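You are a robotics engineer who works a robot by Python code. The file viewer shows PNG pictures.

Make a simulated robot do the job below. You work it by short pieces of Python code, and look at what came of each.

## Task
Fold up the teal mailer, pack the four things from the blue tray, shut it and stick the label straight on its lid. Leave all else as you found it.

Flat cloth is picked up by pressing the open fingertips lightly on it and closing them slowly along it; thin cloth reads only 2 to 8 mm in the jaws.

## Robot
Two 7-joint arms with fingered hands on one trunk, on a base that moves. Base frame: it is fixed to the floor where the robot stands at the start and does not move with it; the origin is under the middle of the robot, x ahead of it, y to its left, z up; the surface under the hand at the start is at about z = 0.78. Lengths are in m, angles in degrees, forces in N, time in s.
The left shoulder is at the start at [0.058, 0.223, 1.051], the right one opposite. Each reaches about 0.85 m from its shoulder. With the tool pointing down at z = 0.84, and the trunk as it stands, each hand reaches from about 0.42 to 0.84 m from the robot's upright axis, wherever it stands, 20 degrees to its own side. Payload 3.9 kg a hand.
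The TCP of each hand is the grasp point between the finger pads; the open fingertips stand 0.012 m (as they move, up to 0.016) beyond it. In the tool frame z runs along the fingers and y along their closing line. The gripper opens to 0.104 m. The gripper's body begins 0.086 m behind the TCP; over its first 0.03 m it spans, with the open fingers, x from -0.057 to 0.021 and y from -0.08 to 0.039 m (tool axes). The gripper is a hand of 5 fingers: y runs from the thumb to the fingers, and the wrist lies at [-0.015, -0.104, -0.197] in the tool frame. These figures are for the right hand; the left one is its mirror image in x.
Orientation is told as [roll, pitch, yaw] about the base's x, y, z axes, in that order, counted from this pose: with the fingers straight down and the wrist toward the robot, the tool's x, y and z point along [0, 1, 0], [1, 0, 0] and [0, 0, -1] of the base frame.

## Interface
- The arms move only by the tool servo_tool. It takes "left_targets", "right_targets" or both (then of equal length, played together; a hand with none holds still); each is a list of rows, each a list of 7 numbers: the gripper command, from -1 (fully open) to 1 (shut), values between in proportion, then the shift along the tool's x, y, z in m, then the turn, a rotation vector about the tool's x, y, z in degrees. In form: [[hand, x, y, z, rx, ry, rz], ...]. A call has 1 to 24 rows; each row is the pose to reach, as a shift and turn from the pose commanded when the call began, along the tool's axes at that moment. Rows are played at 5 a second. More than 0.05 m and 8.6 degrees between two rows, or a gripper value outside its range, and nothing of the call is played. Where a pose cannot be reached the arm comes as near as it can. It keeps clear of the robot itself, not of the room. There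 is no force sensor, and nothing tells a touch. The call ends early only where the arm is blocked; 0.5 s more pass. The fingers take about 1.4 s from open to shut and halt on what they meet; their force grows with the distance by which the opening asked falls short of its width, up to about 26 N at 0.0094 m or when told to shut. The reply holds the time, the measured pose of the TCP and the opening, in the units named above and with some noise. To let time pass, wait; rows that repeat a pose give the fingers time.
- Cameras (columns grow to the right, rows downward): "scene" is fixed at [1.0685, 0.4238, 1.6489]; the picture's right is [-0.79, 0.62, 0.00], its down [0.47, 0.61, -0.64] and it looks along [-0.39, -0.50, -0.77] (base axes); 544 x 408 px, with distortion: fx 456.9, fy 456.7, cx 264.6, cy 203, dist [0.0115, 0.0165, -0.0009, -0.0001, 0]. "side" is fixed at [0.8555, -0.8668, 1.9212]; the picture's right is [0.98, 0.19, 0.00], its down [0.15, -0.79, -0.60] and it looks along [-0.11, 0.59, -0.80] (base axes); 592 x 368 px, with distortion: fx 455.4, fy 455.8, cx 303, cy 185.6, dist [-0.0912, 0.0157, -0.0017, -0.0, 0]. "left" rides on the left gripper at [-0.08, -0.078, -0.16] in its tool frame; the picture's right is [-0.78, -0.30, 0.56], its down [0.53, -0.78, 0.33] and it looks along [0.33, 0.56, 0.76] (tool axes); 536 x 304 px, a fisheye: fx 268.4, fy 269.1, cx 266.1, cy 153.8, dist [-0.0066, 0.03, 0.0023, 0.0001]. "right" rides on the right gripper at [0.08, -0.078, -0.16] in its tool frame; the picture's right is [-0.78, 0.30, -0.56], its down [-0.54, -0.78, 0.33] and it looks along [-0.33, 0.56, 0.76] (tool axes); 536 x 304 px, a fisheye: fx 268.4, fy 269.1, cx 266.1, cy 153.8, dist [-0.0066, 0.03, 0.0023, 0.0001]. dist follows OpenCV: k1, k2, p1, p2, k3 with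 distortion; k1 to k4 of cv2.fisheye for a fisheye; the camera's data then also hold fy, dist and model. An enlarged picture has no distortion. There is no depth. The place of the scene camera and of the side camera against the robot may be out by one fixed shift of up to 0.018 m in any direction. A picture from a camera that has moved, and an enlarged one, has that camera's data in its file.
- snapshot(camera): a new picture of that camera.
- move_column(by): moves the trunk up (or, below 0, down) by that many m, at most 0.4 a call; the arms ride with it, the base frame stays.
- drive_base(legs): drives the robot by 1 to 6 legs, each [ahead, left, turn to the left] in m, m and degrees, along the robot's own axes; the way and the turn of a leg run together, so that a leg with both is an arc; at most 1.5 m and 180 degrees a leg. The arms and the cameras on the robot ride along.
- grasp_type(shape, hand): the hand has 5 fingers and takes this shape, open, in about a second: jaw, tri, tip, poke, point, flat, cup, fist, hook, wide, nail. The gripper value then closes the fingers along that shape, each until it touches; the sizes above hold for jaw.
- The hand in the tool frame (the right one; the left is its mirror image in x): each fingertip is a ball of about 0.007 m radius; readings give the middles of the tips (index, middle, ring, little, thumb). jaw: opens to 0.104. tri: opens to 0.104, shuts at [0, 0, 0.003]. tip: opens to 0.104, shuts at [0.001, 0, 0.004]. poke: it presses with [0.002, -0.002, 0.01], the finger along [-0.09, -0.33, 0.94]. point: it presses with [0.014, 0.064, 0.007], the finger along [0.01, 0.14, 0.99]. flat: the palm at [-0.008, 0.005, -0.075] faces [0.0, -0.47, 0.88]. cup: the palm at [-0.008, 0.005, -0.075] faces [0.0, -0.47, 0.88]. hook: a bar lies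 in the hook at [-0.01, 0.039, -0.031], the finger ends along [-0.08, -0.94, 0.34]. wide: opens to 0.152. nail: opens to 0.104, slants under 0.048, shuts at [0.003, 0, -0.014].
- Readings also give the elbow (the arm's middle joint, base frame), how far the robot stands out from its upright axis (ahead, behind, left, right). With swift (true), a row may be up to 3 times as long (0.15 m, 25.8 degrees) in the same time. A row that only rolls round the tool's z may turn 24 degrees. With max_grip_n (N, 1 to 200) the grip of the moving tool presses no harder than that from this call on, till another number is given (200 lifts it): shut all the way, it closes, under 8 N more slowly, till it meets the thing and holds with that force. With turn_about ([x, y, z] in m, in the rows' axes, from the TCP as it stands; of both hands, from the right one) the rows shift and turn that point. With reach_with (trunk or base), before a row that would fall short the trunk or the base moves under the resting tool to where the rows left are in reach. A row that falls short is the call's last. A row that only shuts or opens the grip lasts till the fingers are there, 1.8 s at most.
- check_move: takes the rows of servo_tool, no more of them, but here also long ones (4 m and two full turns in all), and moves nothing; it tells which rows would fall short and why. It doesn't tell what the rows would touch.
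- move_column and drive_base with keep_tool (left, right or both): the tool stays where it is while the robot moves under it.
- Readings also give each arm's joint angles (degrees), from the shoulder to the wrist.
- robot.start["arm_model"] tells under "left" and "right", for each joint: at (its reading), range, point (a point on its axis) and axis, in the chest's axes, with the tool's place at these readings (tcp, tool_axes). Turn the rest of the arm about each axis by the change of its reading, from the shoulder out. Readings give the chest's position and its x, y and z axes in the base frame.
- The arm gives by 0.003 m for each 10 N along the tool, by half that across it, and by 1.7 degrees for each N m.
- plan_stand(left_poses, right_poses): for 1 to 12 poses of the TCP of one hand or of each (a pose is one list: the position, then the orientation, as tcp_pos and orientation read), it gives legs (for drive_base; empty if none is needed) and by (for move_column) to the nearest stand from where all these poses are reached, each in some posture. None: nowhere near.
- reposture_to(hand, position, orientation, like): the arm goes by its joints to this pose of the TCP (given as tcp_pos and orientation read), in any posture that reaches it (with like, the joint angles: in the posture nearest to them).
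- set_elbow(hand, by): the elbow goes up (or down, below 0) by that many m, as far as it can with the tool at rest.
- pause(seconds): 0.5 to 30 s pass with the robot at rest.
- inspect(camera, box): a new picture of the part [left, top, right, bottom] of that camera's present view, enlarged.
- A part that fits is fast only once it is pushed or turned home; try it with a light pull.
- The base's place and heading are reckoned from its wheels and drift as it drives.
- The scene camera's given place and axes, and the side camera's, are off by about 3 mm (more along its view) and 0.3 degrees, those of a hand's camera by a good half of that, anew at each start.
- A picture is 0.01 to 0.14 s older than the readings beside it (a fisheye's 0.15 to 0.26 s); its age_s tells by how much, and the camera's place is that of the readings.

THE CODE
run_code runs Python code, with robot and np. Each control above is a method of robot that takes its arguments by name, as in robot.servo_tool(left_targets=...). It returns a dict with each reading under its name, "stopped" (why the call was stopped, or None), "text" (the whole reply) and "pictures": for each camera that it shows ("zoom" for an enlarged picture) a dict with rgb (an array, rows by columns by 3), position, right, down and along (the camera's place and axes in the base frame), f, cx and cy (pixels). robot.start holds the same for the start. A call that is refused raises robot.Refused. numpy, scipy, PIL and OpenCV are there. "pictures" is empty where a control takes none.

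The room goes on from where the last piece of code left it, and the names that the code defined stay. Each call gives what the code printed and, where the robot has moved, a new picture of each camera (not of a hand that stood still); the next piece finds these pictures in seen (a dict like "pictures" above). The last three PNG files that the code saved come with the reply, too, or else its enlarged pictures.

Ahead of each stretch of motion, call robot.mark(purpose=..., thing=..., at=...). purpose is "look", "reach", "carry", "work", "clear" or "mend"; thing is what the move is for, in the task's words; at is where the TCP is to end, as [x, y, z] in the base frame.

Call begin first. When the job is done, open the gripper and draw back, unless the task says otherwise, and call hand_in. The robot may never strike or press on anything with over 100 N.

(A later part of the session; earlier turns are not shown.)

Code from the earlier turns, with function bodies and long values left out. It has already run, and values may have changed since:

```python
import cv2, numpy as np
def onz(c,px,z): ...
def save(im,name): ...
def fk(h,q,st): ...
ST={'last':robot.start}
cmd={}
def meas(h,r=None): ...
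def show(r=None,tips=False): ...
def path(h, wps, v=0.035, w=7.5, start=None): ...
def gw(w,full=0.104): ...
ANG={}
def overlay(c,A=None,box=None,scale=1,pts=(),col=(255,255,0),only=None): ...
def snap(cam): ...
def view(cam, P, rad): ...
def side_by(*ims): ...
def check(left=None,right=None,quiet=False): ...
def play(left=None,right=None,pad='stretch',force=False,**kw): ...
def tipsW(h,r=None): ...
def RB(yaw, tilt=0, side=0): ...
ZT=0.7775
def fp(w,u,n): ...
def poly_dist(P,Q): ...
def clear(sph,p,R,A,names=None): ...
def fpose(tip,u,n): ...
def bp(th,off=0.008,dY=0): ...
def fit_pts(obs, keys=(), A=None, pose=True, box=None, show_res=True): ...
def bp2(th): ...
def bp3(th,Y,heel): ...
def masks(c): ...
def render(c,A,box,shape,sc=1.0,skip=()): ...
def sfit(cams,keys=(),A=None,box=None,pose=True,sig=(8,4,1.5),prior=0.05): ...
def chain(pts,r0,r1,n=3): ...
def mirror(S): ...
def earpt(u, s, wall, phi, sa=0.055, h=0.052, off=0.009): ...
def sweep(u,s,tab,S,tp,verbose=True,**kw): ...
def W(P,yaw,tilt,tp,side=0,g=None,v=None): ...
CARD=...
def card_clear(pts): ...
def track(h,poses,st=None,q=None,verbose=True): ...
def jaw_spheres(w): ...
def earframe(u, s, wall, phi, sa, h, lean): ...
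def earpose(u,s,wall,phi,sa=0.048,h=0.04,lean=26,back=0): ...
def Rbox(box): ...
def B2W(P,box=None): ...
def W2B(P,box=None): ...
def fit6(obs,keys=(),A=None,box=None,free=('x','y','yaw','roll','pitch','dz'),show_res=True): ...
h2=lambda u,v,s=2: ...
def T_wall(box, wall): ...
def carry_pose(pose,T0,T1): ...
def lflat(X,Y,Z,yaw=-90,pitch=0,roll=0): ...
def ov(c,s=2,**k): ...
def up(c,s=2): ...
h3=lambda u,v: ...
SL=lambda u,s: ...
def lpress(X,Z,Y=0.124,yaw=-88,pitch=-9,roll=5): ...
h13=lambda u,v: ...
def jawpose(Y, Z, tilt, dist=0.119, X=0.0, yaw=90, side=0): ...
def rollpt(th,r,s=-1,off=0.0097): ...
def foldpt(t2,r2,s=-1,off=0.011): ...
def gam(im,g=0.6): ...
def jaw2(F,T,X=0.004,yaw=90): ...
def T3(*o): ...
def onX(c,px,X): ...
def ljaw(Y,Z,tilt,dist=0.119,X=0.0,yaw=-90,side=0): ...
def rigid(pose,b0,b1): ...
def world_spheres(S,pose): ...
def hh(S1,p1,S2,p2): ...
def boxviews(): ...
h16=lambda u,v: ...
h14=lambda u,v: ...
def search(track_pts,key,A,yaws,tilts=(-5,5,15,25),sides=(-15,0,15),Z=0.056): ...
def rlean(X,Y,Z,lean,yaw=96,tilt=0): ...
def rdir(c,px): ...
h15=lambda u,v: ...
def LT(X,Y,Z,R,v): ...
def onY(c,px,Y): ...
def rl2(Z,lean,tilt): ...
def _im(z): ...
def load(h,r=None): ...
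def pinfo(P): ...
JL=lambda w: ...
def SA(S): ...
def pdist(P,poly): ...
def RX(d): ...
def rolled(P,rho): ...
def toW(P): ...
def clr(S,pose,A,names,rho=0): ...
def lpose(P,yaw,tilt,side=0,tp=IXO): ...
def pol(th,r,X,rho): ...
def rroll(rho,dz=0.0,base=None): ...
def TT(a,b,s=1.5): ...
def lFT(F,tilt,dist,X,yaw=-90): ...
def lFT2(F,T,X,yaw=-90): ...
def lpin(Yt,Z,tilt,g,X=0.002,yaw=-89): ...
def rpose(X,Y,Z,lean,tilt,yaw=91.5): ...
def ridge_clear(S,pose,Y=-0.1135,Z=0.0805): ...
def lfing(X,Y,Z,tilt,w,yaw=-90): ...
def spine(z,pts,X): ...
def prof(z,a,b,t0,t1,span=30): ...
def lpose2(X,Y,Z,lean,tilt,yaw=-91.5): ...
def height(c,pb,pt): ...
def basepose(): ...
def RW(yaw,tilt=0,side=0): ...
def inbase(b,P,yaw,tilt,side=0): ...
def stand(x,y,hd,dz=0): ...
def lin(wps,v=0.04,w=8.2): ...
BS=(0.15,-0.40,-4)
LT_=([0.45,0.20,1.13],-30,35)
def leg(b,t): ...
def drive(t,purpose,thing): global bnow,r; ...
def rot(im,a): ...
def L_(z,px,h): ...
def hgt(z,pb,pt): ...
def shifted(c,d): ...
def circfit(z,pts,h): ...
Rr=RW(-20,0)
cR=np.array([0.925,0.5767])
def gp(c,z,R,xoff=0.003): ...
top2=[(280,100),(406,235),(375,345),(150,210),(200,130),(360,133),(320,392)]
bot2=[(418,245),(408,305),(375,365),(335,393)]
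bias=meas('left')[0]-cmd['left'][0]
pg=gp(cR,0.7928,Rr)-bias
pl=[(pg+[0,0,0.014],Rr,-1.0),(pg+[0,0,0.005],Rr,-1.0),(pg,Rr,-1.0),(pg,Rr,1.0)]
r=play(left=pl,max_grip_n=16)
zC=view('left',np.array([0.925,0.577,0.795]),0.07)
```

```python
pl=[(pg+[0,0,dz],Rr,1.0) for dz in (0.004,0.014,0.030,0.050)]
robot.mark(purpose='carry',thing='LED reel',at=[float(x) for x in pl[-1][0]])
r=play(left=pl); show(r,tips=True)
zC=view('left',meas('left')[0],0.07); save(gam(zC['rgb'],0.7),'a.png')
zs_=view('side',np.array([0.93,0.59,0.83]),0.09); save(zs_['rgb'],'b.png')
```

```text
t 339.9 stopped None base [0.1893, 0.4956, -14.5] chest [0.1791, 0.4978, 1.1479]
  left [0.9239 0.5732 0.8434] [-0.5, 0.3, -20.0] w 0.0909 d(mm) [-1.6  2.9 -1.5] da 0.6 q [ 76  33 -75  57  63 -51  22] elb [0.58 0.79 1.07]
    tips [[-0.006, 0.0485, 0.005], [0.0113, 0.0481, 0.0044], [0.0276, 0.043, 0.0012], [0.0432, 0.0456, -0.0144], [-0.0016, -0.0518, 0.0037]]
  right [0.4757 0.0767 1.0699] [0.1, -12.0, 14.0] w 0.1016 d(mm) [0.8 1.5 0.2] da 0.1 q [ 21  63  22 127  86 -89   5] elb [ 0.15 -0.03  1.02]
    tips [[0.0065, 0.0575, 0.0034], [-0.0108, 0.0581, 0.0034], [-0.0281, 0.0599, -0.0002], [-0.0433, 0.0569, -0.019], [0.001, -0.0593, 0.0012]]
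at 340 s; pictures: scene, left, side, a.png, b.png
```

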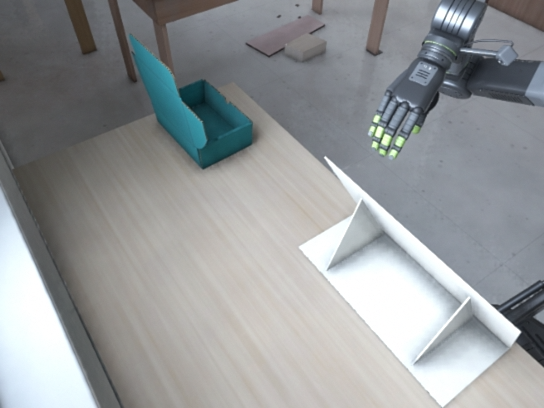

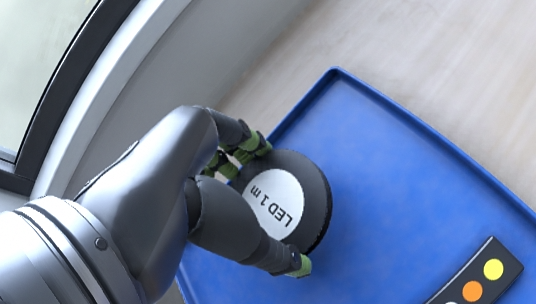

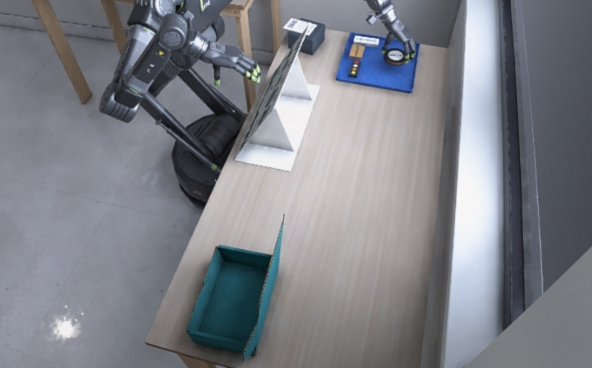

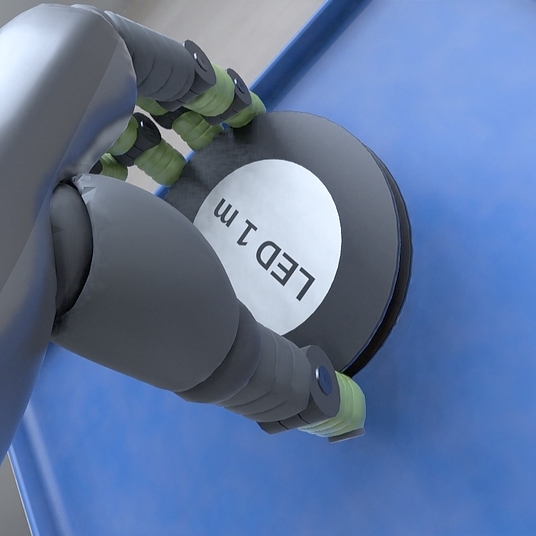

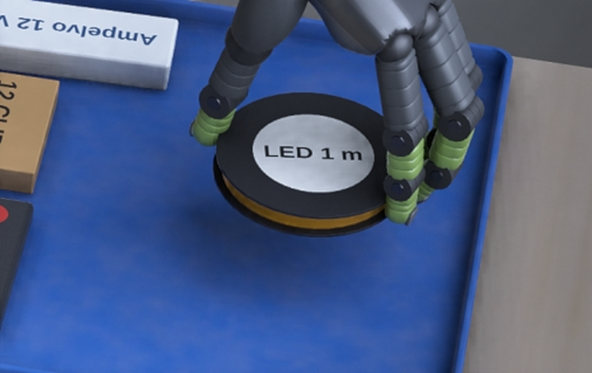

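```python
def to_travel(thing,purpose,g,via=None):
    global r
    b=np.array(r['robot x, y, heading']); pT=inbase(b,*LT_)
    wps=(via or [])+[pT+(g,0.04)]
    pl=path('left',wps,w=8.2)
    robot.mark(purpose=purpose,thing=thing,at=[float(x) for x in pT[0]])
    r=play(left=pl); show(r)
to_travel('LED reel','carry',1.0,via=[(np.array([0.88,0.58,0.93]),RW(-24,6),1.0,0.035)])
if r['left_width']>0.08:
    drive(BS,'carry','LED reel')
cl=snap('left'); save(gam(overlay(cl,scale=2),0.7),'a.png')
cr=snap('right'); save(gam(overlay(cr,scale=2),0.7),'b.png')
```

```text
t 343.3 stopped None base [0.1893, 0.4956, -14.5] chest [0.178, 0.4991, 1.149]
  left [0.6745 0.5779 1.1289] [-0.7, -34.9, -44.0] w 0.0905 d(mm) [-0.5  1.3 -1.1] da 0.3 q [ 80  79 -56 134  66 -43  38] elb [0.43 0.99 1.14]
  right [0.474  0.0777 1.0712] [0.1, -12.0, 14.0] w 0.1016 d(mm) [-0.9  2.5  1.5] da 0.1 q [ 21  63  22 127  86 -89   5] elb [ 0.14 -0.03  1.02]
leg [ 0.105 -0.892 10.5  ]
t 348.4 stopped None base [0.1554, -0.3995, -3.4] chest [0.1422, -0.3946, 1.1496]
  left [ 0.6163 -0.2206  1.1292] [-1.0, -35.0, -32.6] w 0.0904 d(mm) [0. 0. 0.] da 0.0 q [ 80  79 -56 134  66 -43  38] elb [0.29 0.14 1.14]
  right [ 0.5169 -0.7493  1.0716] [-0.1, -11.8, 25.5] w 0.1016 d(mm) [0. 0. 0.] da 0.0 q [ 21  63  22 127  86 -89   5] elb [ 0.21 -0.92  1.02]
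at 348 s; pictures: scene, right, left, side, a.png, b.png
```

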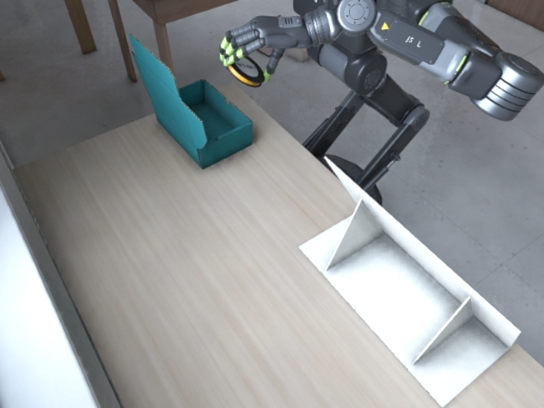

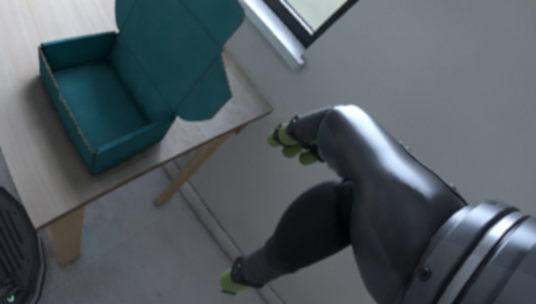

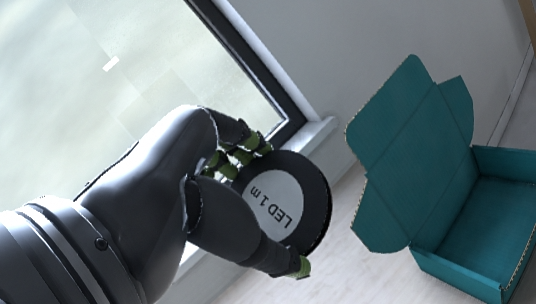

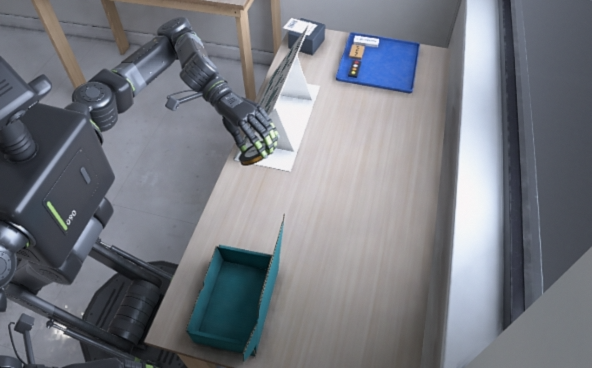

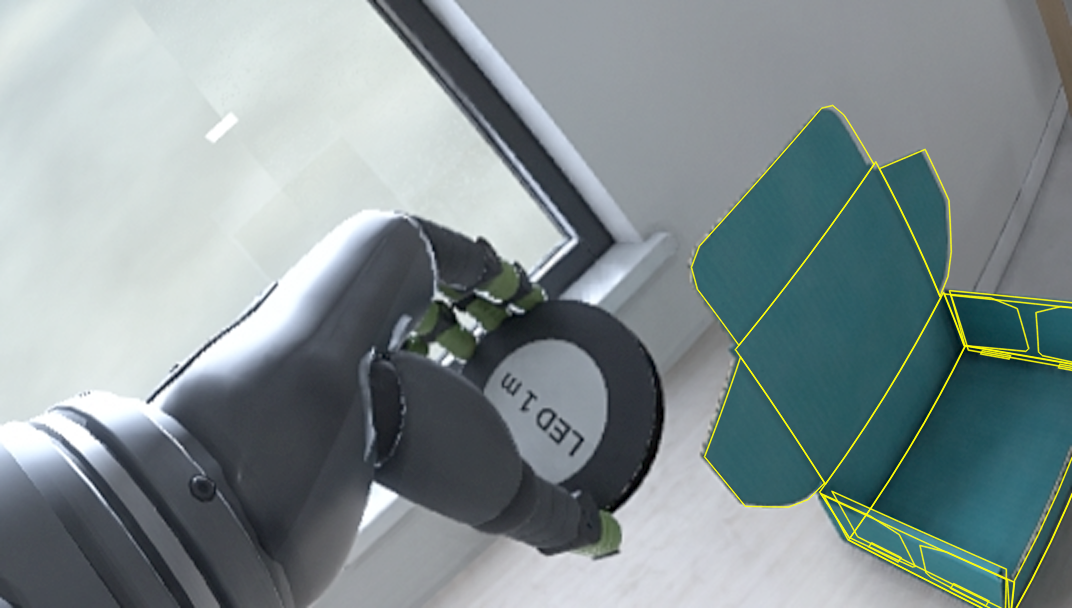

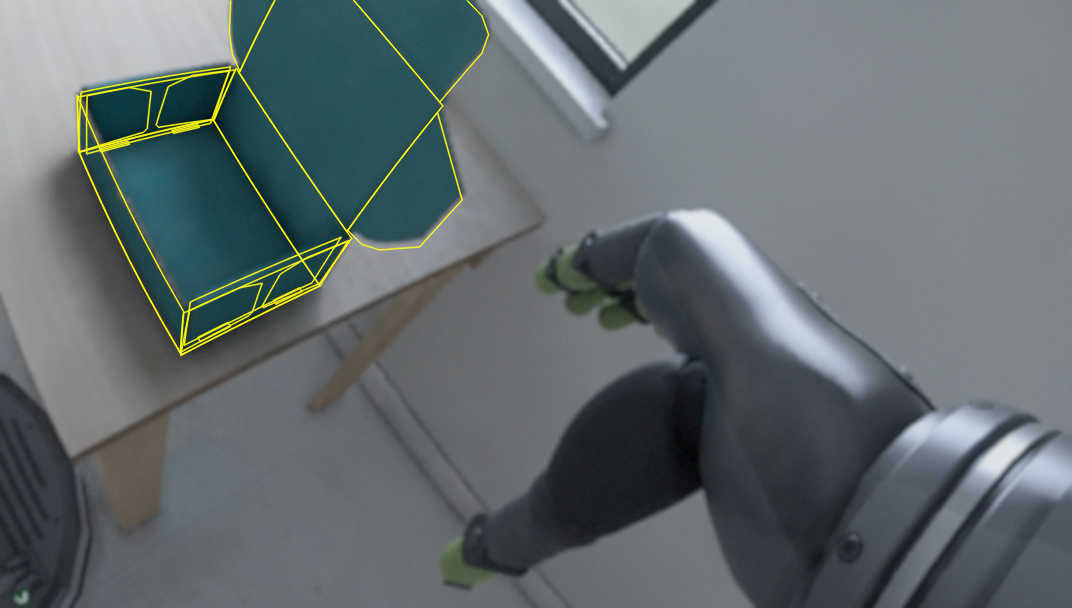

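```python
def place_path(X,Y,Zf,yaw,g,extra=()):
    wps=[(toW([X-0.02,Y+0.04,0.20]),RB(yaw*0.8,10),g,0.045),(toW([X-0.003,Y+0.004,0.105]),RB(yaw,0),g,0.035),(toW([X,Y,Zf+0.014]),RB(yaw,0),g,0.028)]
    pl=path('left',wps,w=8.2)
    S=list(JL(0.09))+list(extra)
    cs_=[clr(S,q,ANG,['oL','iL','iR','F','B','wL','wR','lid','tuck']) for q in pl]
    print(len(pl),[min((v,k) for k,v in c.items() if k!='tab') for c in cs_])
    t=track('left',[q[:2] for q in pl],verbose=False); print('card',min(card_clear(fk('left',q,stand(*bnow))[2]) for q in t))
    return pl
e0=JL(0.09)[0]; mk=(lambda p,r_: (np.array(p),r_)) if len(e0)==2 else (lambda p,r_: np.array(list(p)+[r_]))
reelS=[mk([0.003+0.039*np.cos(a),0.039*np.sin(a),0.005],0.006) for a in np.linspace(0,2*np.pi,16,endpoint=False)]
pl=place_path(0.003,-0.028,0.0136,-88,1.0,reelS)
robot.mark(purpose='carry',thing='LED reel',at=[float(x) for x in toW([0.003,-0.028,0.0136])])
r=play(left=pl); show(r); load('left',r)
cl=snap('left'); save(gam(overlay(cl,scale=2,only=['F','iR','iL','B']),0.6),'a.png')
```

```text
13 [(106, 'tuck'), (77, 'tuck'), (54, 'tuck'), (44, 'tuck'), (46, 'tuck'), (48, 'tuck'), (51, 'lid'), (46, 'lid'), (42, 'lid'), (35, 'iR'), (24, 'iR'), (17, 'iR'), (14, 'iR')]
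card 0.08598113950266431
t 352.1 stopped None base [0.1554, -0.3996, -3.4] chest [0.1435, -0.3973, 1.1512]
  left [ 0.6044 -0.485   0.8053] [-0.5, -0.5, -89.1] w 0.0901 d(mm) [ 1.9 -3.   0.2] da 0.7 q [ 70  19 -84  86  84 -52 -26] elb [ 0.49 -0.1   1.02]
  right [ 0.5169 -0.7508  1.07  ] [0.0, -11.8, 25.5] w 0.1016 d(mm) [ 0.  -1.5 -1.6] da 0.1 q [ 21  63  22 127  86 -89   5] elb [ 0.21 -0.92  1.02]
left F(box) [ 12.7 -19.6   0.7] rot dev(box) [-0.52  0.48 -0.04] M [-0.3   0.28 -0.02] tcp box [ 0.0049 -0.0309  0.0278]
at 352 s; pictures: scene, left, side, a.png
```

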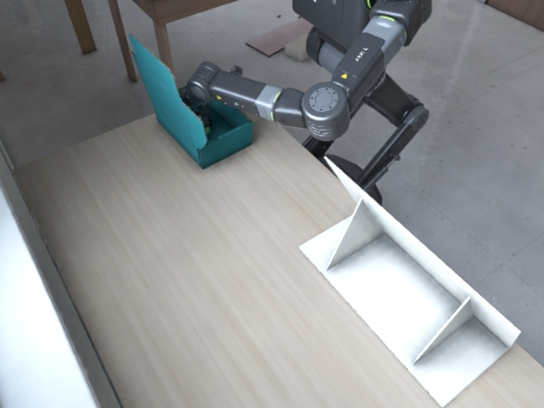

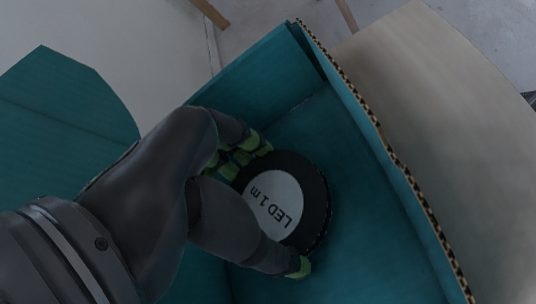

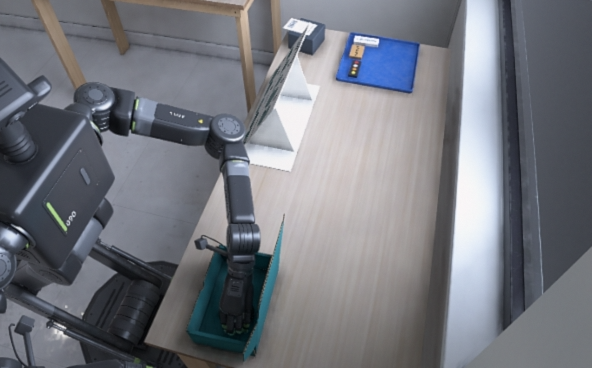

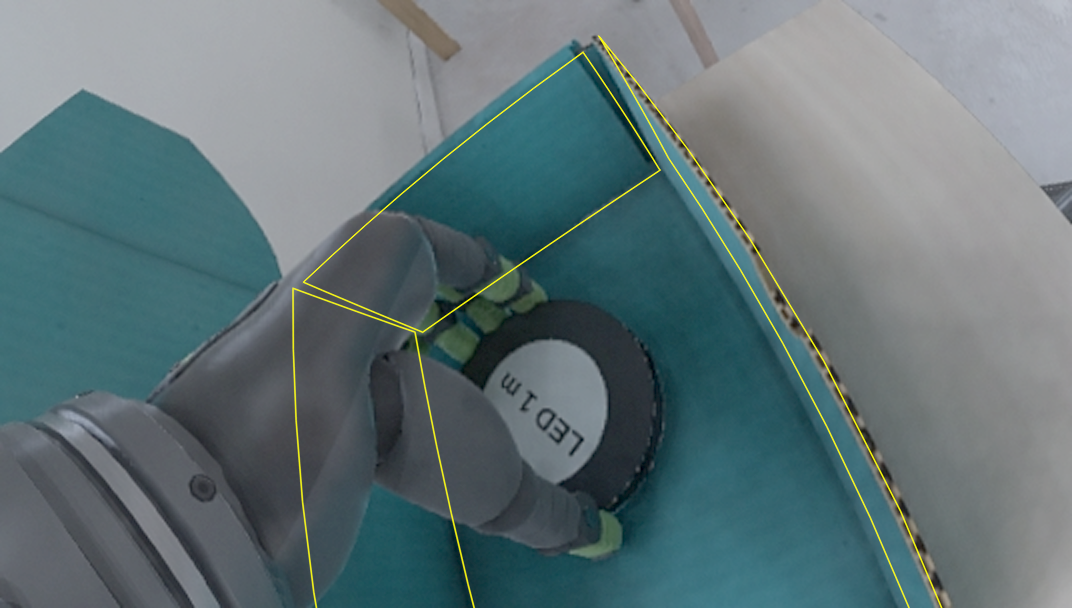

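```python
def setdown(dz,wopen,thing,lift=0.085):
    global r
    p,R=cmd['left']; pz=p-[0,0,dz]
    pl=[(p-[0,0,dz*0.65],R,1.0),(pz,R,1.0),(pz,R,gw(wopen))]
    robot.mark(purpose='carry',thing=thing,at=[float(x) for x in pz])
    r=play(left=pl); show(r); print('tcp box',np.round(W2B(meas('left')[0]),4))
    return pz,R
pz,R=setdown(0.0145,0.104,'LED reel')
zC=view('left',meas('left')[0],0.08); save(gam(zC['rgb'],0.6),'a.png')
```

```text
t 354.3 stopped None base [0.1554, -0.3996, -3.4] chest [0.1431, -0.3973, 1.1512]
  left [ 0.6042 -0.4859  0.7926] [-0.2, -0.9, -89.1] w 0.1 d(mm) [ 1.7 -3.9  2. ] da 0.9 q [ 69  19 -84  84  84 -51 -27] elb [ 0.49 -0.1   1.02]
  right [ 0.5165 -0.751   1.0701] [0.2, -11.9, 25.5] w 0.1016 d(mm) [-0.4 -1.7 -1.5] da 0.3 q [ 21  63  22 127  86 -89   5] elb [ 0.21 -0.92  1.02]
tcp box [ 0.0047 -0.0319  0.0151]
at 354 s; pictures: scene, left, side, a.png
```

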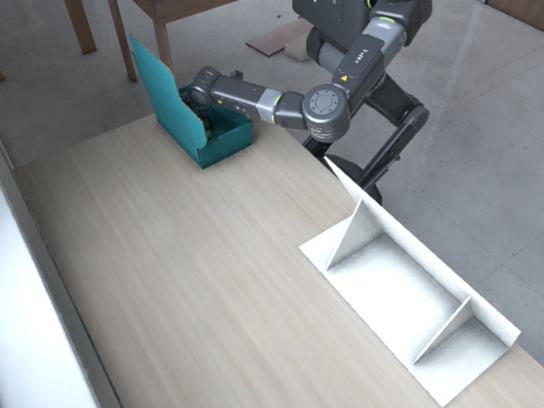

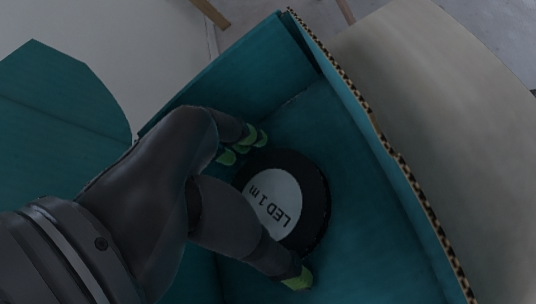

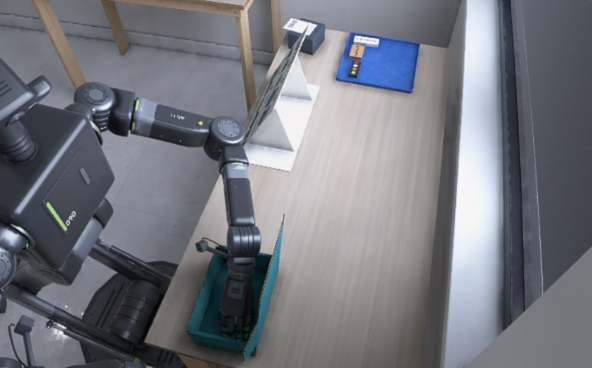

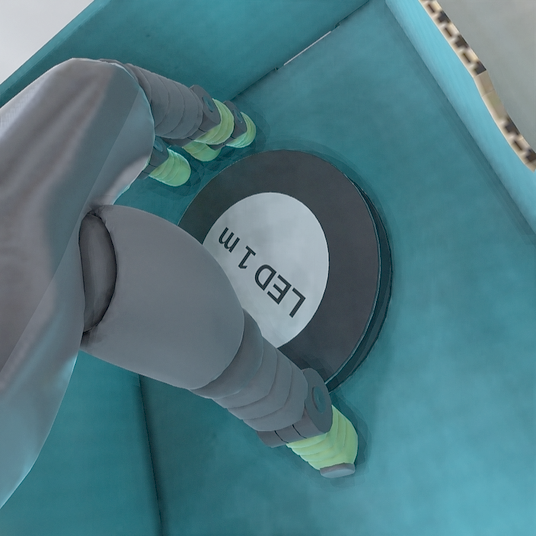

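```python
def leave_box(thing,g):
    p,R=cmd['left']; Pb=W2B(p)
    to_travel(thing,'clear',g,via=[(toW([Pb[0],Pb[1]+0.001,Pb[2]+0.025]),R,None,0.014),(toW([Pb[0]-0.004,Pb[1]+0.006,0.11]),R,None,0.035),(toW([Pb[0]-0.02,Pb[1]+0.045,0.20]),RB(-70,10),g,0.045)])
leave_box('LED reel',gw(0.07))
drive((0.197,0.512,-15),'reach','remote in the blue tray')
pl=path('left',[(np.array([0.765,0.565,0.945]),RW(-8,0),gw(0.058),0.04)],w=8.2)
t=track('left',[q[:2] for q in pl[-1:]])
robot.mark(purpose='reach',thing='remote in the blue tray',at=[float(x) for x in pl[-1][0]])
r=play(left=pl); show(r)
cl=snap('left'); save(up(cl,2),'a.png')
zA=view('left',np.array([0.79,0.70,0.79]),0.085); zB=view('left',np.array([0.78,0.54,0.79]),0.07)
save(zA['rgb'],'b.png'); save(zB['rgb'],'c.png')
```

```text
t 358.6 stopped None base [0.1554, -0.3996, -3.4] chest [0.1424, -0.3956, 1.1488]
  left [ 0.6151 -0.2273  1.1283] [-0.6, -34.7, -33.2] w 0.0697 d(mm) [-1.4 -0.7 -1.7] da 0.3 q [ 79  78 -55 134  65 -45  39] elb [0.3  0.14 1.14]
  right [ 0.5184 -0.75    1.0704] [0.1, -11.9, 25.4] w 0.1016 d(mm) [ 1.5 -0.7 -1.2] da 0.2 q [ 21  63  22 127  86 -89   5] elb [ 0.22 -0.92  1.02]
leg [ -0.105   0.908 -11.6  ]
t 363.6 stopped None base [0.2001, 0.5099, -15.6] chest [0.1865, 0.5125, 1.1483]
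  left [0.684  0.5773 1.1284] [-0.5, -34.7, -45.4] w 0.0697 d(mm) [0. 0. 0.] da 0.0 q [ 79  78 -55 134  65 -45  39] elb [0.46 1.   1.13]
  right [0.4777 0.089  1.0709] [0.0, -11.8, 13.2] w 0.1016 d(mm) [0. 0. 0.] da 0.0 q [ 21  63  22 127  86 -89   5] elb [ 0.14 -0.01  1.02]
  e 0.000 0.0 [ 79.  48. -72. 109.  50. -84.  65.] elb [0.57 0.88 1.09] wr [0.66 0.6  1.14] card 0.139
t 365.7 stopped None base [0.2, 0.5099, -15.6] chest [0.1868, 0.5127, 1.1486]
  left [0.7649 0.5646 0.9446] [-0.4, 0.2, -8.0] w 0.0588 d(mm) [-0.1 -0.4 -0.4] da 0.4 q [ 76  47 -69 109  49 -86  64] elb [0.57 0.88 1.09]
  right [0.4781 0.0892 1.071 ] [0.0, -11.7, 13.2] w 0.1016 d(mm) [0.4 0.2 0.1] da 0.1 q [ 21  63  22 127  86 -89   5] elb [ 0.15 -0.01  1.01]
at 366 s; pictures: scene, right, left, side, a.png, b.png, c.png
```

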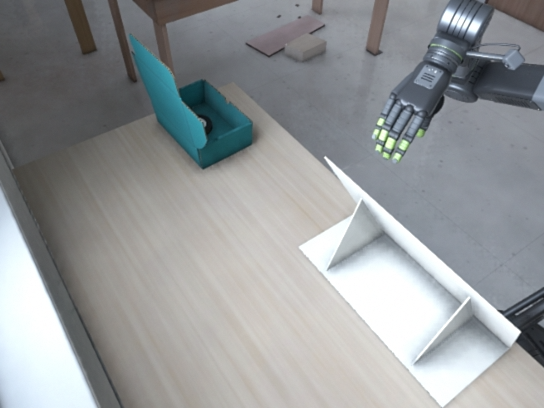

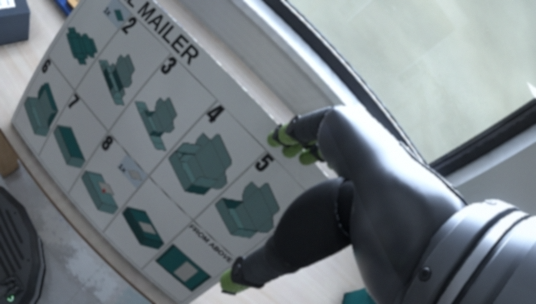

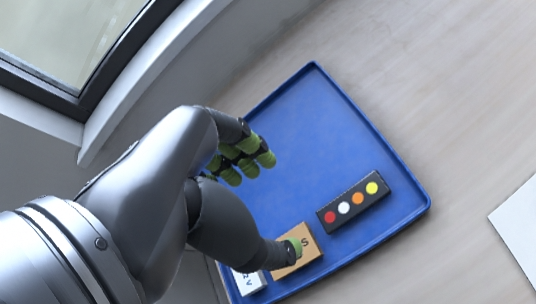

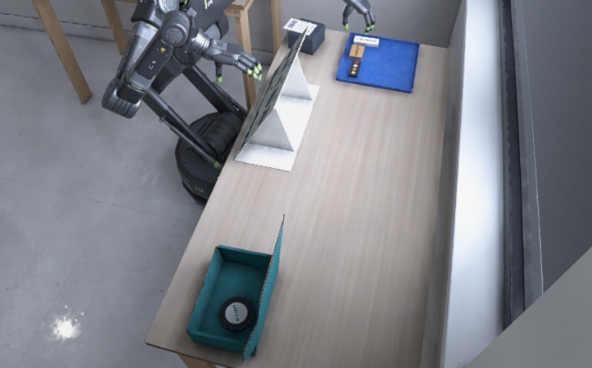

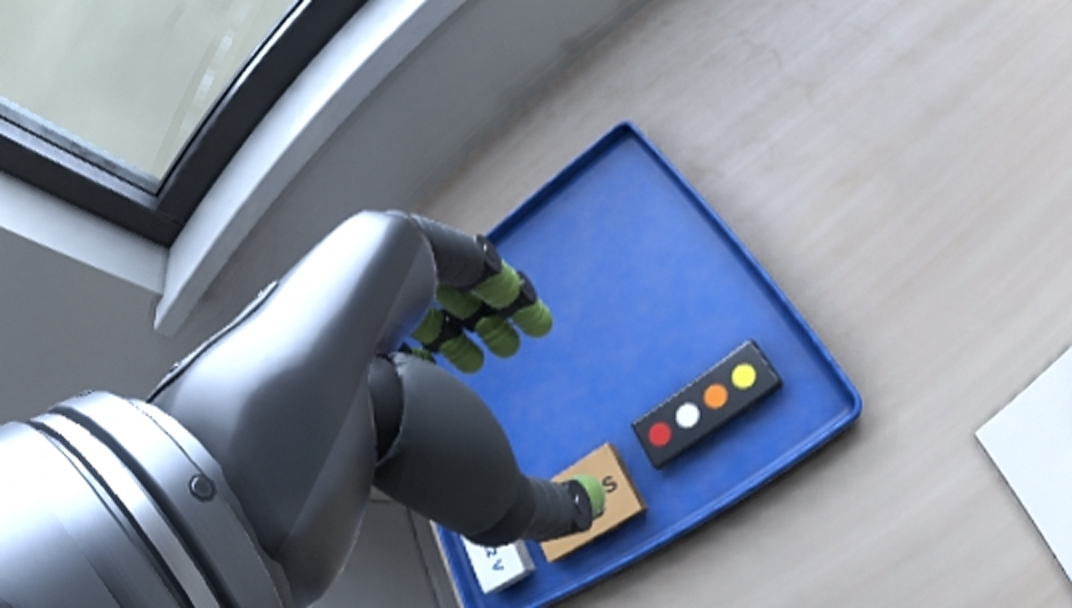

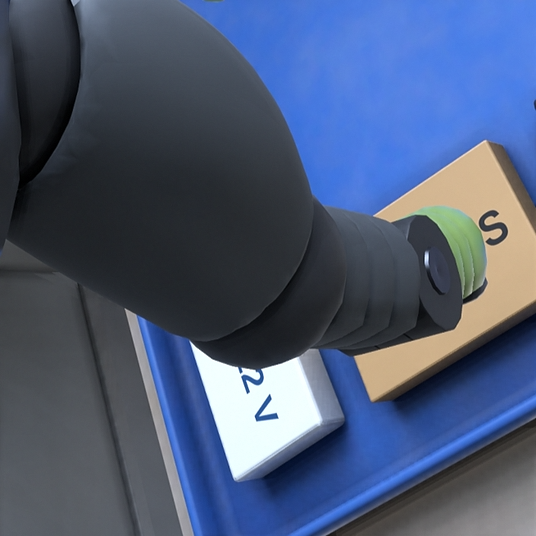

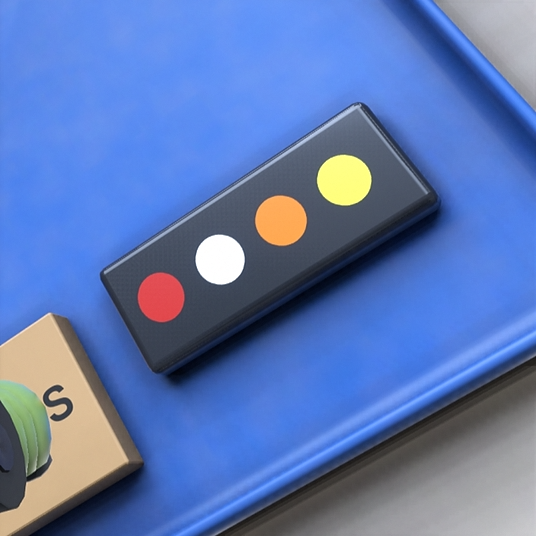

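```python
def quad(z,pts,h,name):
    P=np.array([onz(z,p,h) for p in pts]); c=P.mean(0)
    e1=(P[1]-P[0]+P[2]-P[3])/2; e2=(P[3]-P[0]+P[2]-P[1])/2
    print(name,np.round(c,4),'|e1| %.4f ang %.1f'%(np.linalg.norm(e1),np.degrees(np.arctan2(e1[1],e1[0]))),'|e2| %.4f ang %.1f'%(np.linalg.norm(e2),np.degrees(np.arctan2(e2[1],e2[0]))),np.round(P[:,:2],4).tolist()); return c
cRem=quad(zB,[(436,200),(359,101),(99,274),(154,374)],0.7935,'remote')
print('clips',np.round([onz(zA,(486,141),0.7965),onz(zA,(371,401),0.7965),onz(zB,(127,464),0.7965)],4))
print('amp top',np.round([onz(zA,(234,480),0.799),onz(zA,(323,422),0.799),onz(zA,(192,345),0.799)],4),'bottom',np.round(onz(zA,(344,420),0.783),4))
print('rim left inner top',np.round([onz(zA,(150,325),0.793),onz(zA,(210,525),0.793)],4),'rim left outer',np.round([onz(zA,(137,325),0.793),onz(zA,(193,525),0.793)],4))
print('rim near inner top',np.round([onz(zA,(350,508),0.793),onz(zA,(520,405),0.793)],4),'outer',np.round([onz(zA,(355,522),0.793),onz(zA,(525,420),0.793)],4))
print('card base corner',np.round(onz(cl,(976/2,435/2),ZT+0.003),4))
```

```text
remote [0.7773 0.5346 0.7935] |e1| 0.0340 ang -3.7 |e2| 0.0920 ang 86.8 [[0.7577, 0.4899], [0.7917, 0.4875], [0.7968, 0.5795], [0.763, 0.5815]]
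clips [[0.7949 0.5987 0.7965]
 [0.7502 0.6743 0.7965]
 [0.7463 0.6014 0.7965]]
amp top [[0.7535 0.7312 0.799 ]
 [0.7526 0.6917 0.799 ]
 [0.7984 0.7299 0.799 ]] bottom [0.7532 0.6942 0.783 ]
rim left inner top [[0.8166 0.7495 0.793 ]
 [0.7477 0.7506 0.793 ]] rim left outer [[0.8198 0.7552 0.793 ]
 [0.7507 0.7573 0.793 ]]
rim near inner top [[0.7289 0.6979 0.793 ]
 [0.7268 0.6314 0.793 ]] outer [[0.7249 0.698  0.793 ]
 [0.7229 0.6322 0.793 ]]
card base corner [0.6623 0.4185 0.7805]
at 366 s; pictures: none, as the robot has not moved
```

```python
Rm=RW(-3.4,0); wv=0.052
pg=gp(cRem[:2],0.7938,Rm,0.005)
pl=path('left',[(pg+[-0.002,0.003,0.06],Rm,gw(wv),0.04),(pg+[0,0,0.022],Rm,gw(wv),0.022)])
robot.mark(purpose='reach',thing='remote in the blue tray',at=[float(x) for x in pg])
r=play(left=pl); show(r)
zB=view('left',cRem,0.06); save(zB['rgb'],'a.png')
```

```text
t 367.9 stopped None base [0.2, 0.5099, -15.6] chest [0.1889, 0.5128, 1.1485]
  left [0.7753 0.5295 0.8156] [-0.4, 0.4, -3.8] w 0.0512 d(mm) [-1.6 -0.1 -0.2] da 0.7 q [ 65  39 -76  98  33 -77  73] elb [0.57 0.84 1.02]
  right [0.4777 0.0878 1.0704] [0.0, -11.7, 13.2] w 0.1016 d(mm) [ 0.  -1.2 -0.5] da 0.1 q [ 21  63  22 127  86 -89   5] elb [ 0.14 -0.01  1.02]
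at 368 s; pictures: scene, left, side, a.png
```

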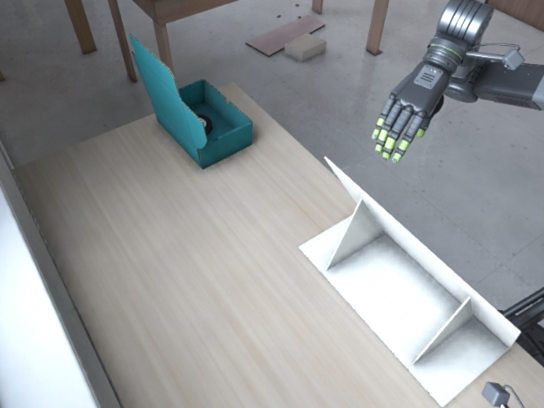

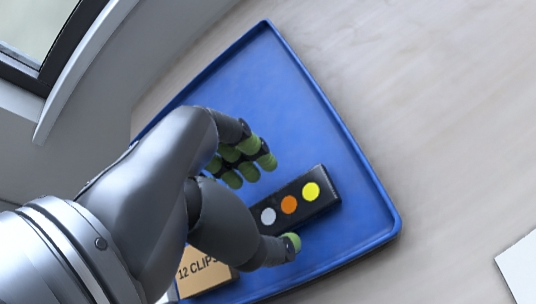

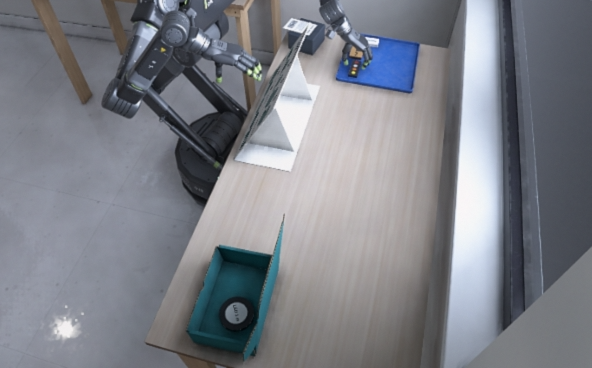

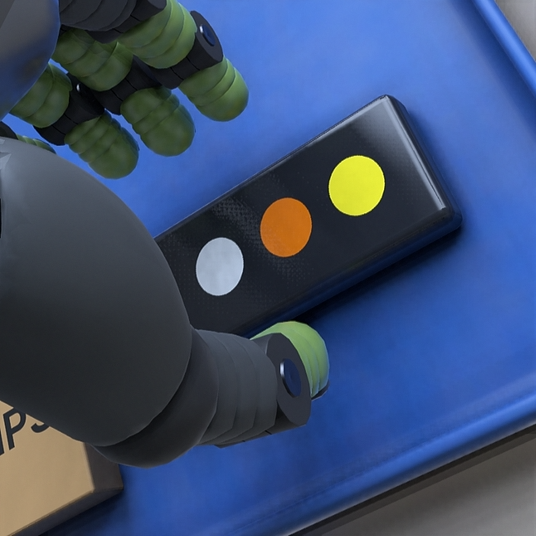

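```python
print(np.round([onz(zB,(447,212),0.7935),onz(zB,(386,96),0.7935)],4))
def pick(pg,R,wv,thing,force=14,zs=(0.012,0.004,0)):
    global r
    bias=meas('left')[0]-cmd['left'][0]; bias[2]=np.clip(bias[2],-0.001,0.001)
    p=pg-bias
    pl=[(p+[0,0,z],R,gw(wv)) for z in zs]+[(p,R,1.0)]
    robot.mark(purpose='reach',thing=thing,at=[float(x) for x in p])
    r=play(left=pl,max_grip_n=force); show(r,tips=True)
    pl=[(p+[0,0,dz],R,1.0) for dz in (0.004,0.014,0.030,0.050)]
    robot.mark(purpose='carry',thing=thing,at=[float(x) for x in pl[-1][0]])
    r=play(left=pl); show(r,tips=True)
    zC=view('left',meas('left')[0],0.07); save(gam(zC['rgb'],0.7),'a.png')
    zs_=view('side',meas('left')[0]+[0.007,0.016,0],0.08); save(zs_['rgb'],'b.png')
pick(pg,Rm,wv,'remote')
```

```text
[[0.7593 0.4909 0.7935]
 [0.7911 0.4889 0.7935]]
t 369.8 stopped None base [0.2, 0.5099, -15.6] chest [0.1868, 0.5138, 1.1486]
  left [0.7784 0.5286 0.7961] [-0.6, 0.0, -3.8] w 0.0336 d(mm) [-0.1 -1.1  2.1] da 0.7 q [ 64  38 -77  97  32 -74  75] elb [0.57 0.84 1.02]
    tips [[-0.0068, 0.0263, 0.0044], [0.0105, 0.022, 0.0035], [0.0269, 0.0221, 0.0011], [0.0433, 0.0247, -0.0117], [-0.0001, -0.0263, 0.0027]]
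  right [0.4776 0.0871 1.0694] [0.0, -11.8, 13.2] w 0.1016 d(mm) [-0.1 -1.9 -1.5] da 0.0 q [ 21  63  22 127  86 -89   5] elb [ 0.15 -0.01  1.02]
    tips [[0.0065, 0.0575, 0.0034], [-0.0108, 0.0581, 0.0034], [-0.0281, 0.0599, -0.0002], [-0.0433, 0.0569, -0.019], [0.001, -0.0593, 0.0012]]
t 371.2 stopped None base [0.2, 0.5099, -15.6] chest [0.188, 0.5121, 1.1473]
  left [0.7769 0.5308 0.8439] [-0.4, 0.4, -3.8] w 0.0294 d(mm) [-1.6  1.1 -0.1] da 0.7 q [ 69  39 -75 100  36 -79  73] elb [0.57 0.84 1.04]
    tips [[-0.0062, 0.0214, 0.0037], [0.0124, 0.0198, 0.003], [0.0282, 0.0192, 0.0005], [0.0424, 0.0162, -0.012], [0.0002, -0.0249, 0.0027]]
  right [0.4781 0.087  1.0692] [0.0, -11.7, 13.2] w 0.1016 d(mm) [ 0.4 -2.  -1.7] da 0.1 q [ 21  63  22 127  86 -89   5] elb [ 0.15 -0.01  1.02]
    tips [[0.0065, 0.0575, 0.0034], [-0.0108, 0.0581, 0.0034], [-0.0281, 0.0599, -0.0002], [-0.0433, 0.0569, -0.019], [0.001, -0.0593, 0.0012]]
at 371 s; pictures: scene, left, side, a.png, b.png
```

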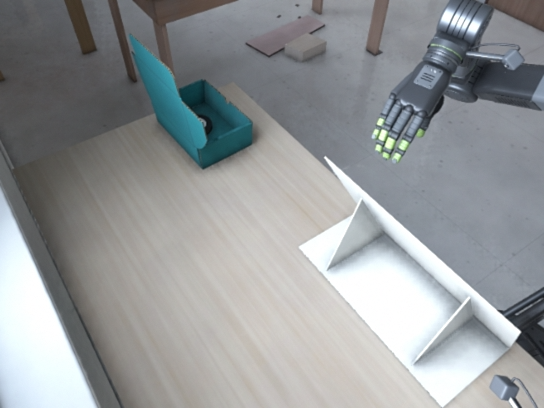

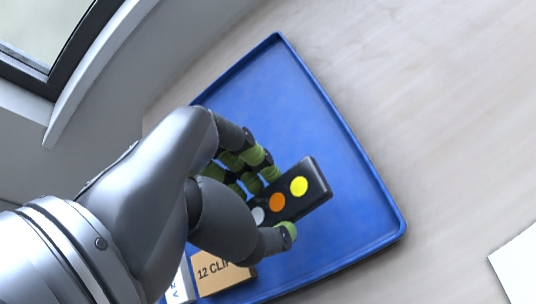

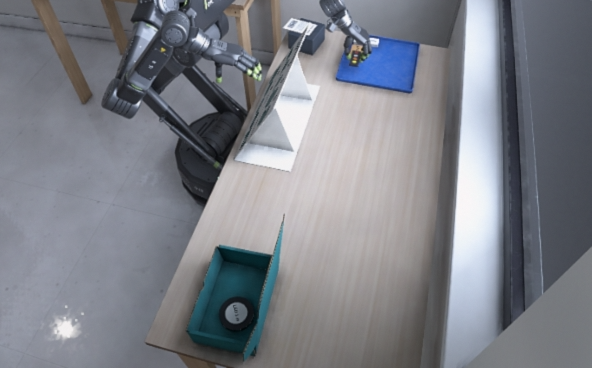

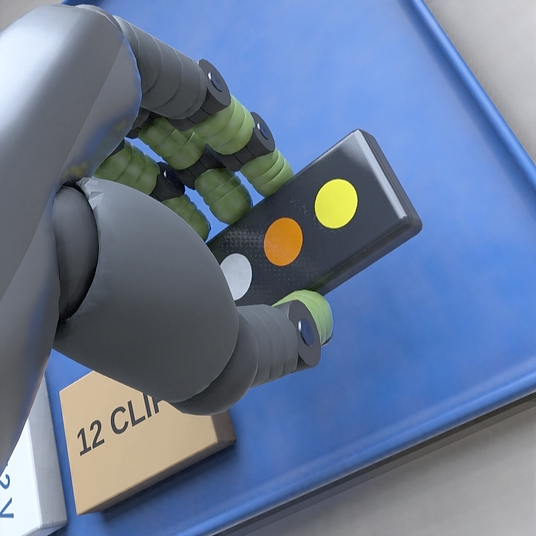

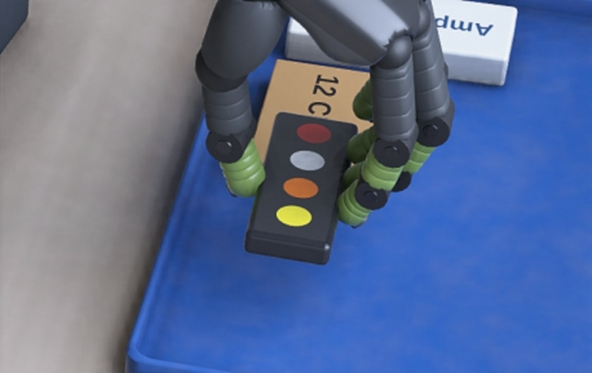

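```python
show(r,tips=True)
s1=snap('scene'); s2=snap('side'); s3=snap('left')
save(s1['rgb'],'a.png'); save(s2['rgb'],'b.png'); save(s3['rgb'],'c.png')
```

```text
t 371.2 stopped None base [0.2, 0.5099, -15.6] chest [0.188, 0.5121, 1.1473]
  left [0.7769 0.5308 0.8439] [-0.4, 0.4, -3.8] w 0.0294 d(mm) [-1.6  1.1 -0.1] da 0.7 q [ 69  39 -75 100  36 -79  73] elb [0.57 0.84 1.04]
    tips [[-0.0062, 0.0214, 0.0037], [0.0124, 0.0198, 0.003], [0.0282, 0.0192, 0.0005], [0.0424, 0.0162, -0.012], [0.0002, -0.0249, 0.0027]]
  right [0.4781 0.087  1.0692] [0.0, -11.7, 13.2] w 0.1016 d(mm) [ 0.4 -2.  -1.7] da 0.1 q [ 21  63  22 127  86 -89   5] elb [ 0.15 -0.01  1.02]
    tips [[0.0065, 0.0575, 0.0034], [-0.0108, 0.0581, 0.0034], [-0.0281, 0.0599, -0.0002], [-0.0433, 0.0569, -0.019], [0.001, -0.0593, 0.0012]]
at 371 s; pictures: a.png, b.png, c.png
```

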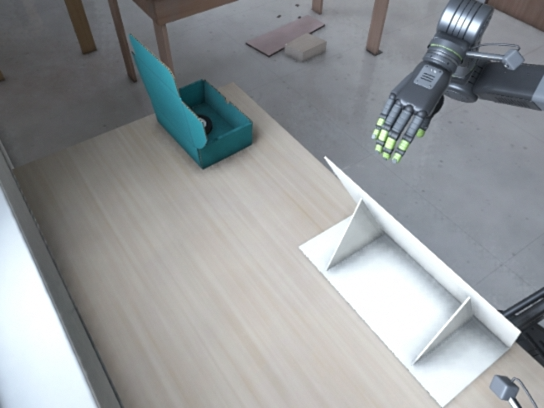

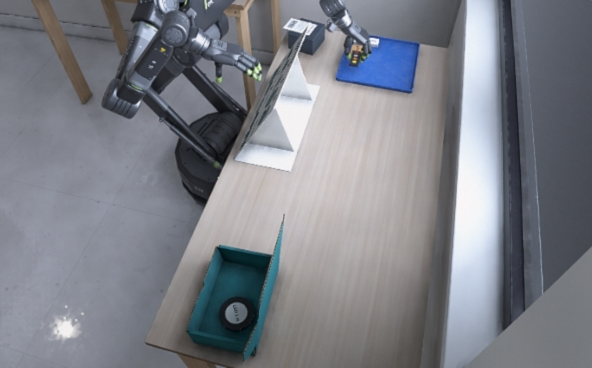

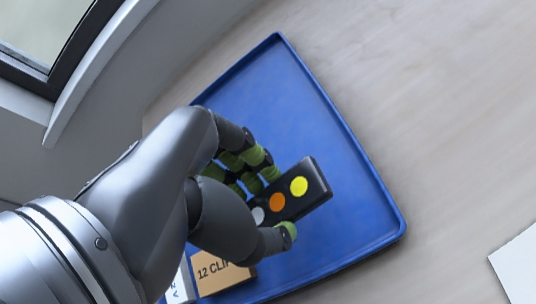

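```python
b=np.array(r['robot x, y, heading']); pT=inbase(b,*LT_)
print(pT[0],LT_,CARD)
def trav_check(via,g=1.0):
    b=np.array(r['robot x, y, heading']); pT=inbase(b,*LT_)
    pl=path('left',via+[pT+(g,0.04)],w=8.2)
    t=track('left',[q[:2] for q in pl],verbose=False)
    S=JL(0.05)
    cc=[]
    for q,po in zip(t,pl):
        C,rr=world_spheres(S,po)
        cc.append((round(card_clear(fk('left',q,ST['last'])[2]),3),round(float(min((poly_dist(C,Q)-rr).min() for Q in CARD)),3)))
    print(len(pl),cc); print(np.round(t[-1]),check(pl))
via=[((0.770,0.545,0.93),RW(-8,5),1.0,0.035)]
trav_check(via)
```

```text
[0.6872 0.5815 1.13  ] ([0.45, 0.2, 1.13], -30, 35) [array([[0.63  , 0.4315, 1.052 ],
       [0.6085, 0.015 , 1.052 ],
       [0.457 , 0.025 , 0.78  ],
       [0.479 , 0.44  , 0.78  ]]), array([[0.565, 0.1  , 0.97 ],
       [0.46 , 0.1  , 0.78 ],
       [0.65 , 0.1  , 0.78 ]])]
9 [(np.float64(0.084), 0.031), (np.float64(0.095), 0.03), (np.float64(0.111), 0.042), (np.float64(0.143), 0.072), (np.float64(0.177), 0.112), (np.float64(0.212), 0.153), (np.float64(0.246), 0.152), (np.float64(0.278), 0.154), (np.float64(0.308), 0.165)]
[ 81.  78. -57. 133.  67. -43.  36.] True
at 371 s; pictures: scene, side
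```

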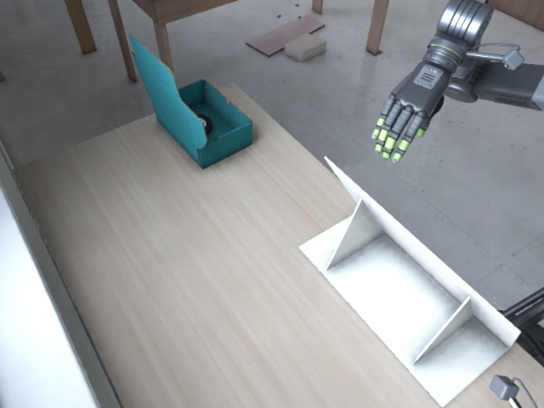

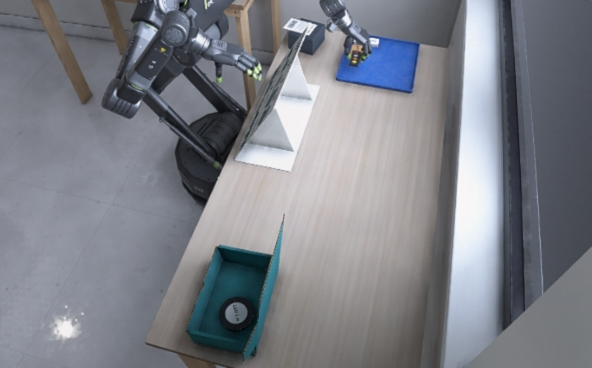

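```python
via=[((0.775,0.565,0.935),RW(-10,6),1.0,0.035)]
to_travel('remote','carry',1.0,via=via)
print(r['left_width'])
assert r['left_width']>0.026
drive(BS,'carry','remote')
vs=boxviews()
bx,an=sfit(vs,keys=('lid',))
save(side_by([overlay(v) for v in vs]),'a.png')
```

```text
t 374.2 stopped None base [0.2, 0.5099, -15.6] chest [0.1877, 0.5144, 1.1492]
  left [0.6894 0.5805 1.1308] [-1.0, -35.0, -45.3] w 0.0293 d(mm) [ 2.2 -1.   0.8] da 0.2 q [ 78  78 -54 133  66 -44  37] elb [0.45 1.   1.14]
  right [0.4764 0.0878 1.0707] [0.0, -11.7, 13.2] w 0.1016 d(mm) [-1.3 -1.2 -0.2] da 0.1 q [ 21  63  22 127  86 -89   5] elb [ 0.15 -0.01  1.02]
0.0293
leg [ 0.106 -0.907 11.6  ]
t 379.3 stopped None base [0.1491, -0.3917, -3.8] chest [0.1336, -0.3888, 1.1493]
  left [ 0.6127 -0.2254  1.1309] [-0.9, -35.1, -33.6] w 0.0293 d(mm) [0. 0. 0.] da 0.0 q [ 78  78 -54 133  66 -44  37] elb [0.3  0.14 1.14]
  right [ 0.5018 -0.7486  1.0703] [0.0, -11.8, 24.6] w 0.1016 d(mm) [0. 0. 0.] da 0.0 q [ 21  63  22 127  86 -89   5] elb [ 0.2  -0.92  1.02]
sfit [ 0.6001 -0.454   0.7802] -1.06 {'lid': 0.1} cost 510
Traceback (most recent call last):
  File "code240", line 8, in <module>
    save(side_by([overlay(v) for v in vs]),'a.png')
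         ~~~~~~~^^^^^^^^^^^^^^^^^^^^^^^^^^
  File "code13", line 62, in side_by
    h=max(i.shape[0] for i in ims); return np.hstack([np.pad(i,((0,h-i.shape[0]),(0,0),(0,0))) for i in ims])
  File "code13", line 62, in <genexpr>
    h=max(i.shape[0] for i in ims); return np.hstack([np.pad(i,((0,h-i.shape[0]),(0,0),(0,0))) for i in ims])
          ^^^^^^^
AttributeError: 'list' object has no attribute 'shape'
at 379 s; pictures: scene, right, left, side, 1340_zoom.png, 1341_zoom.png
```

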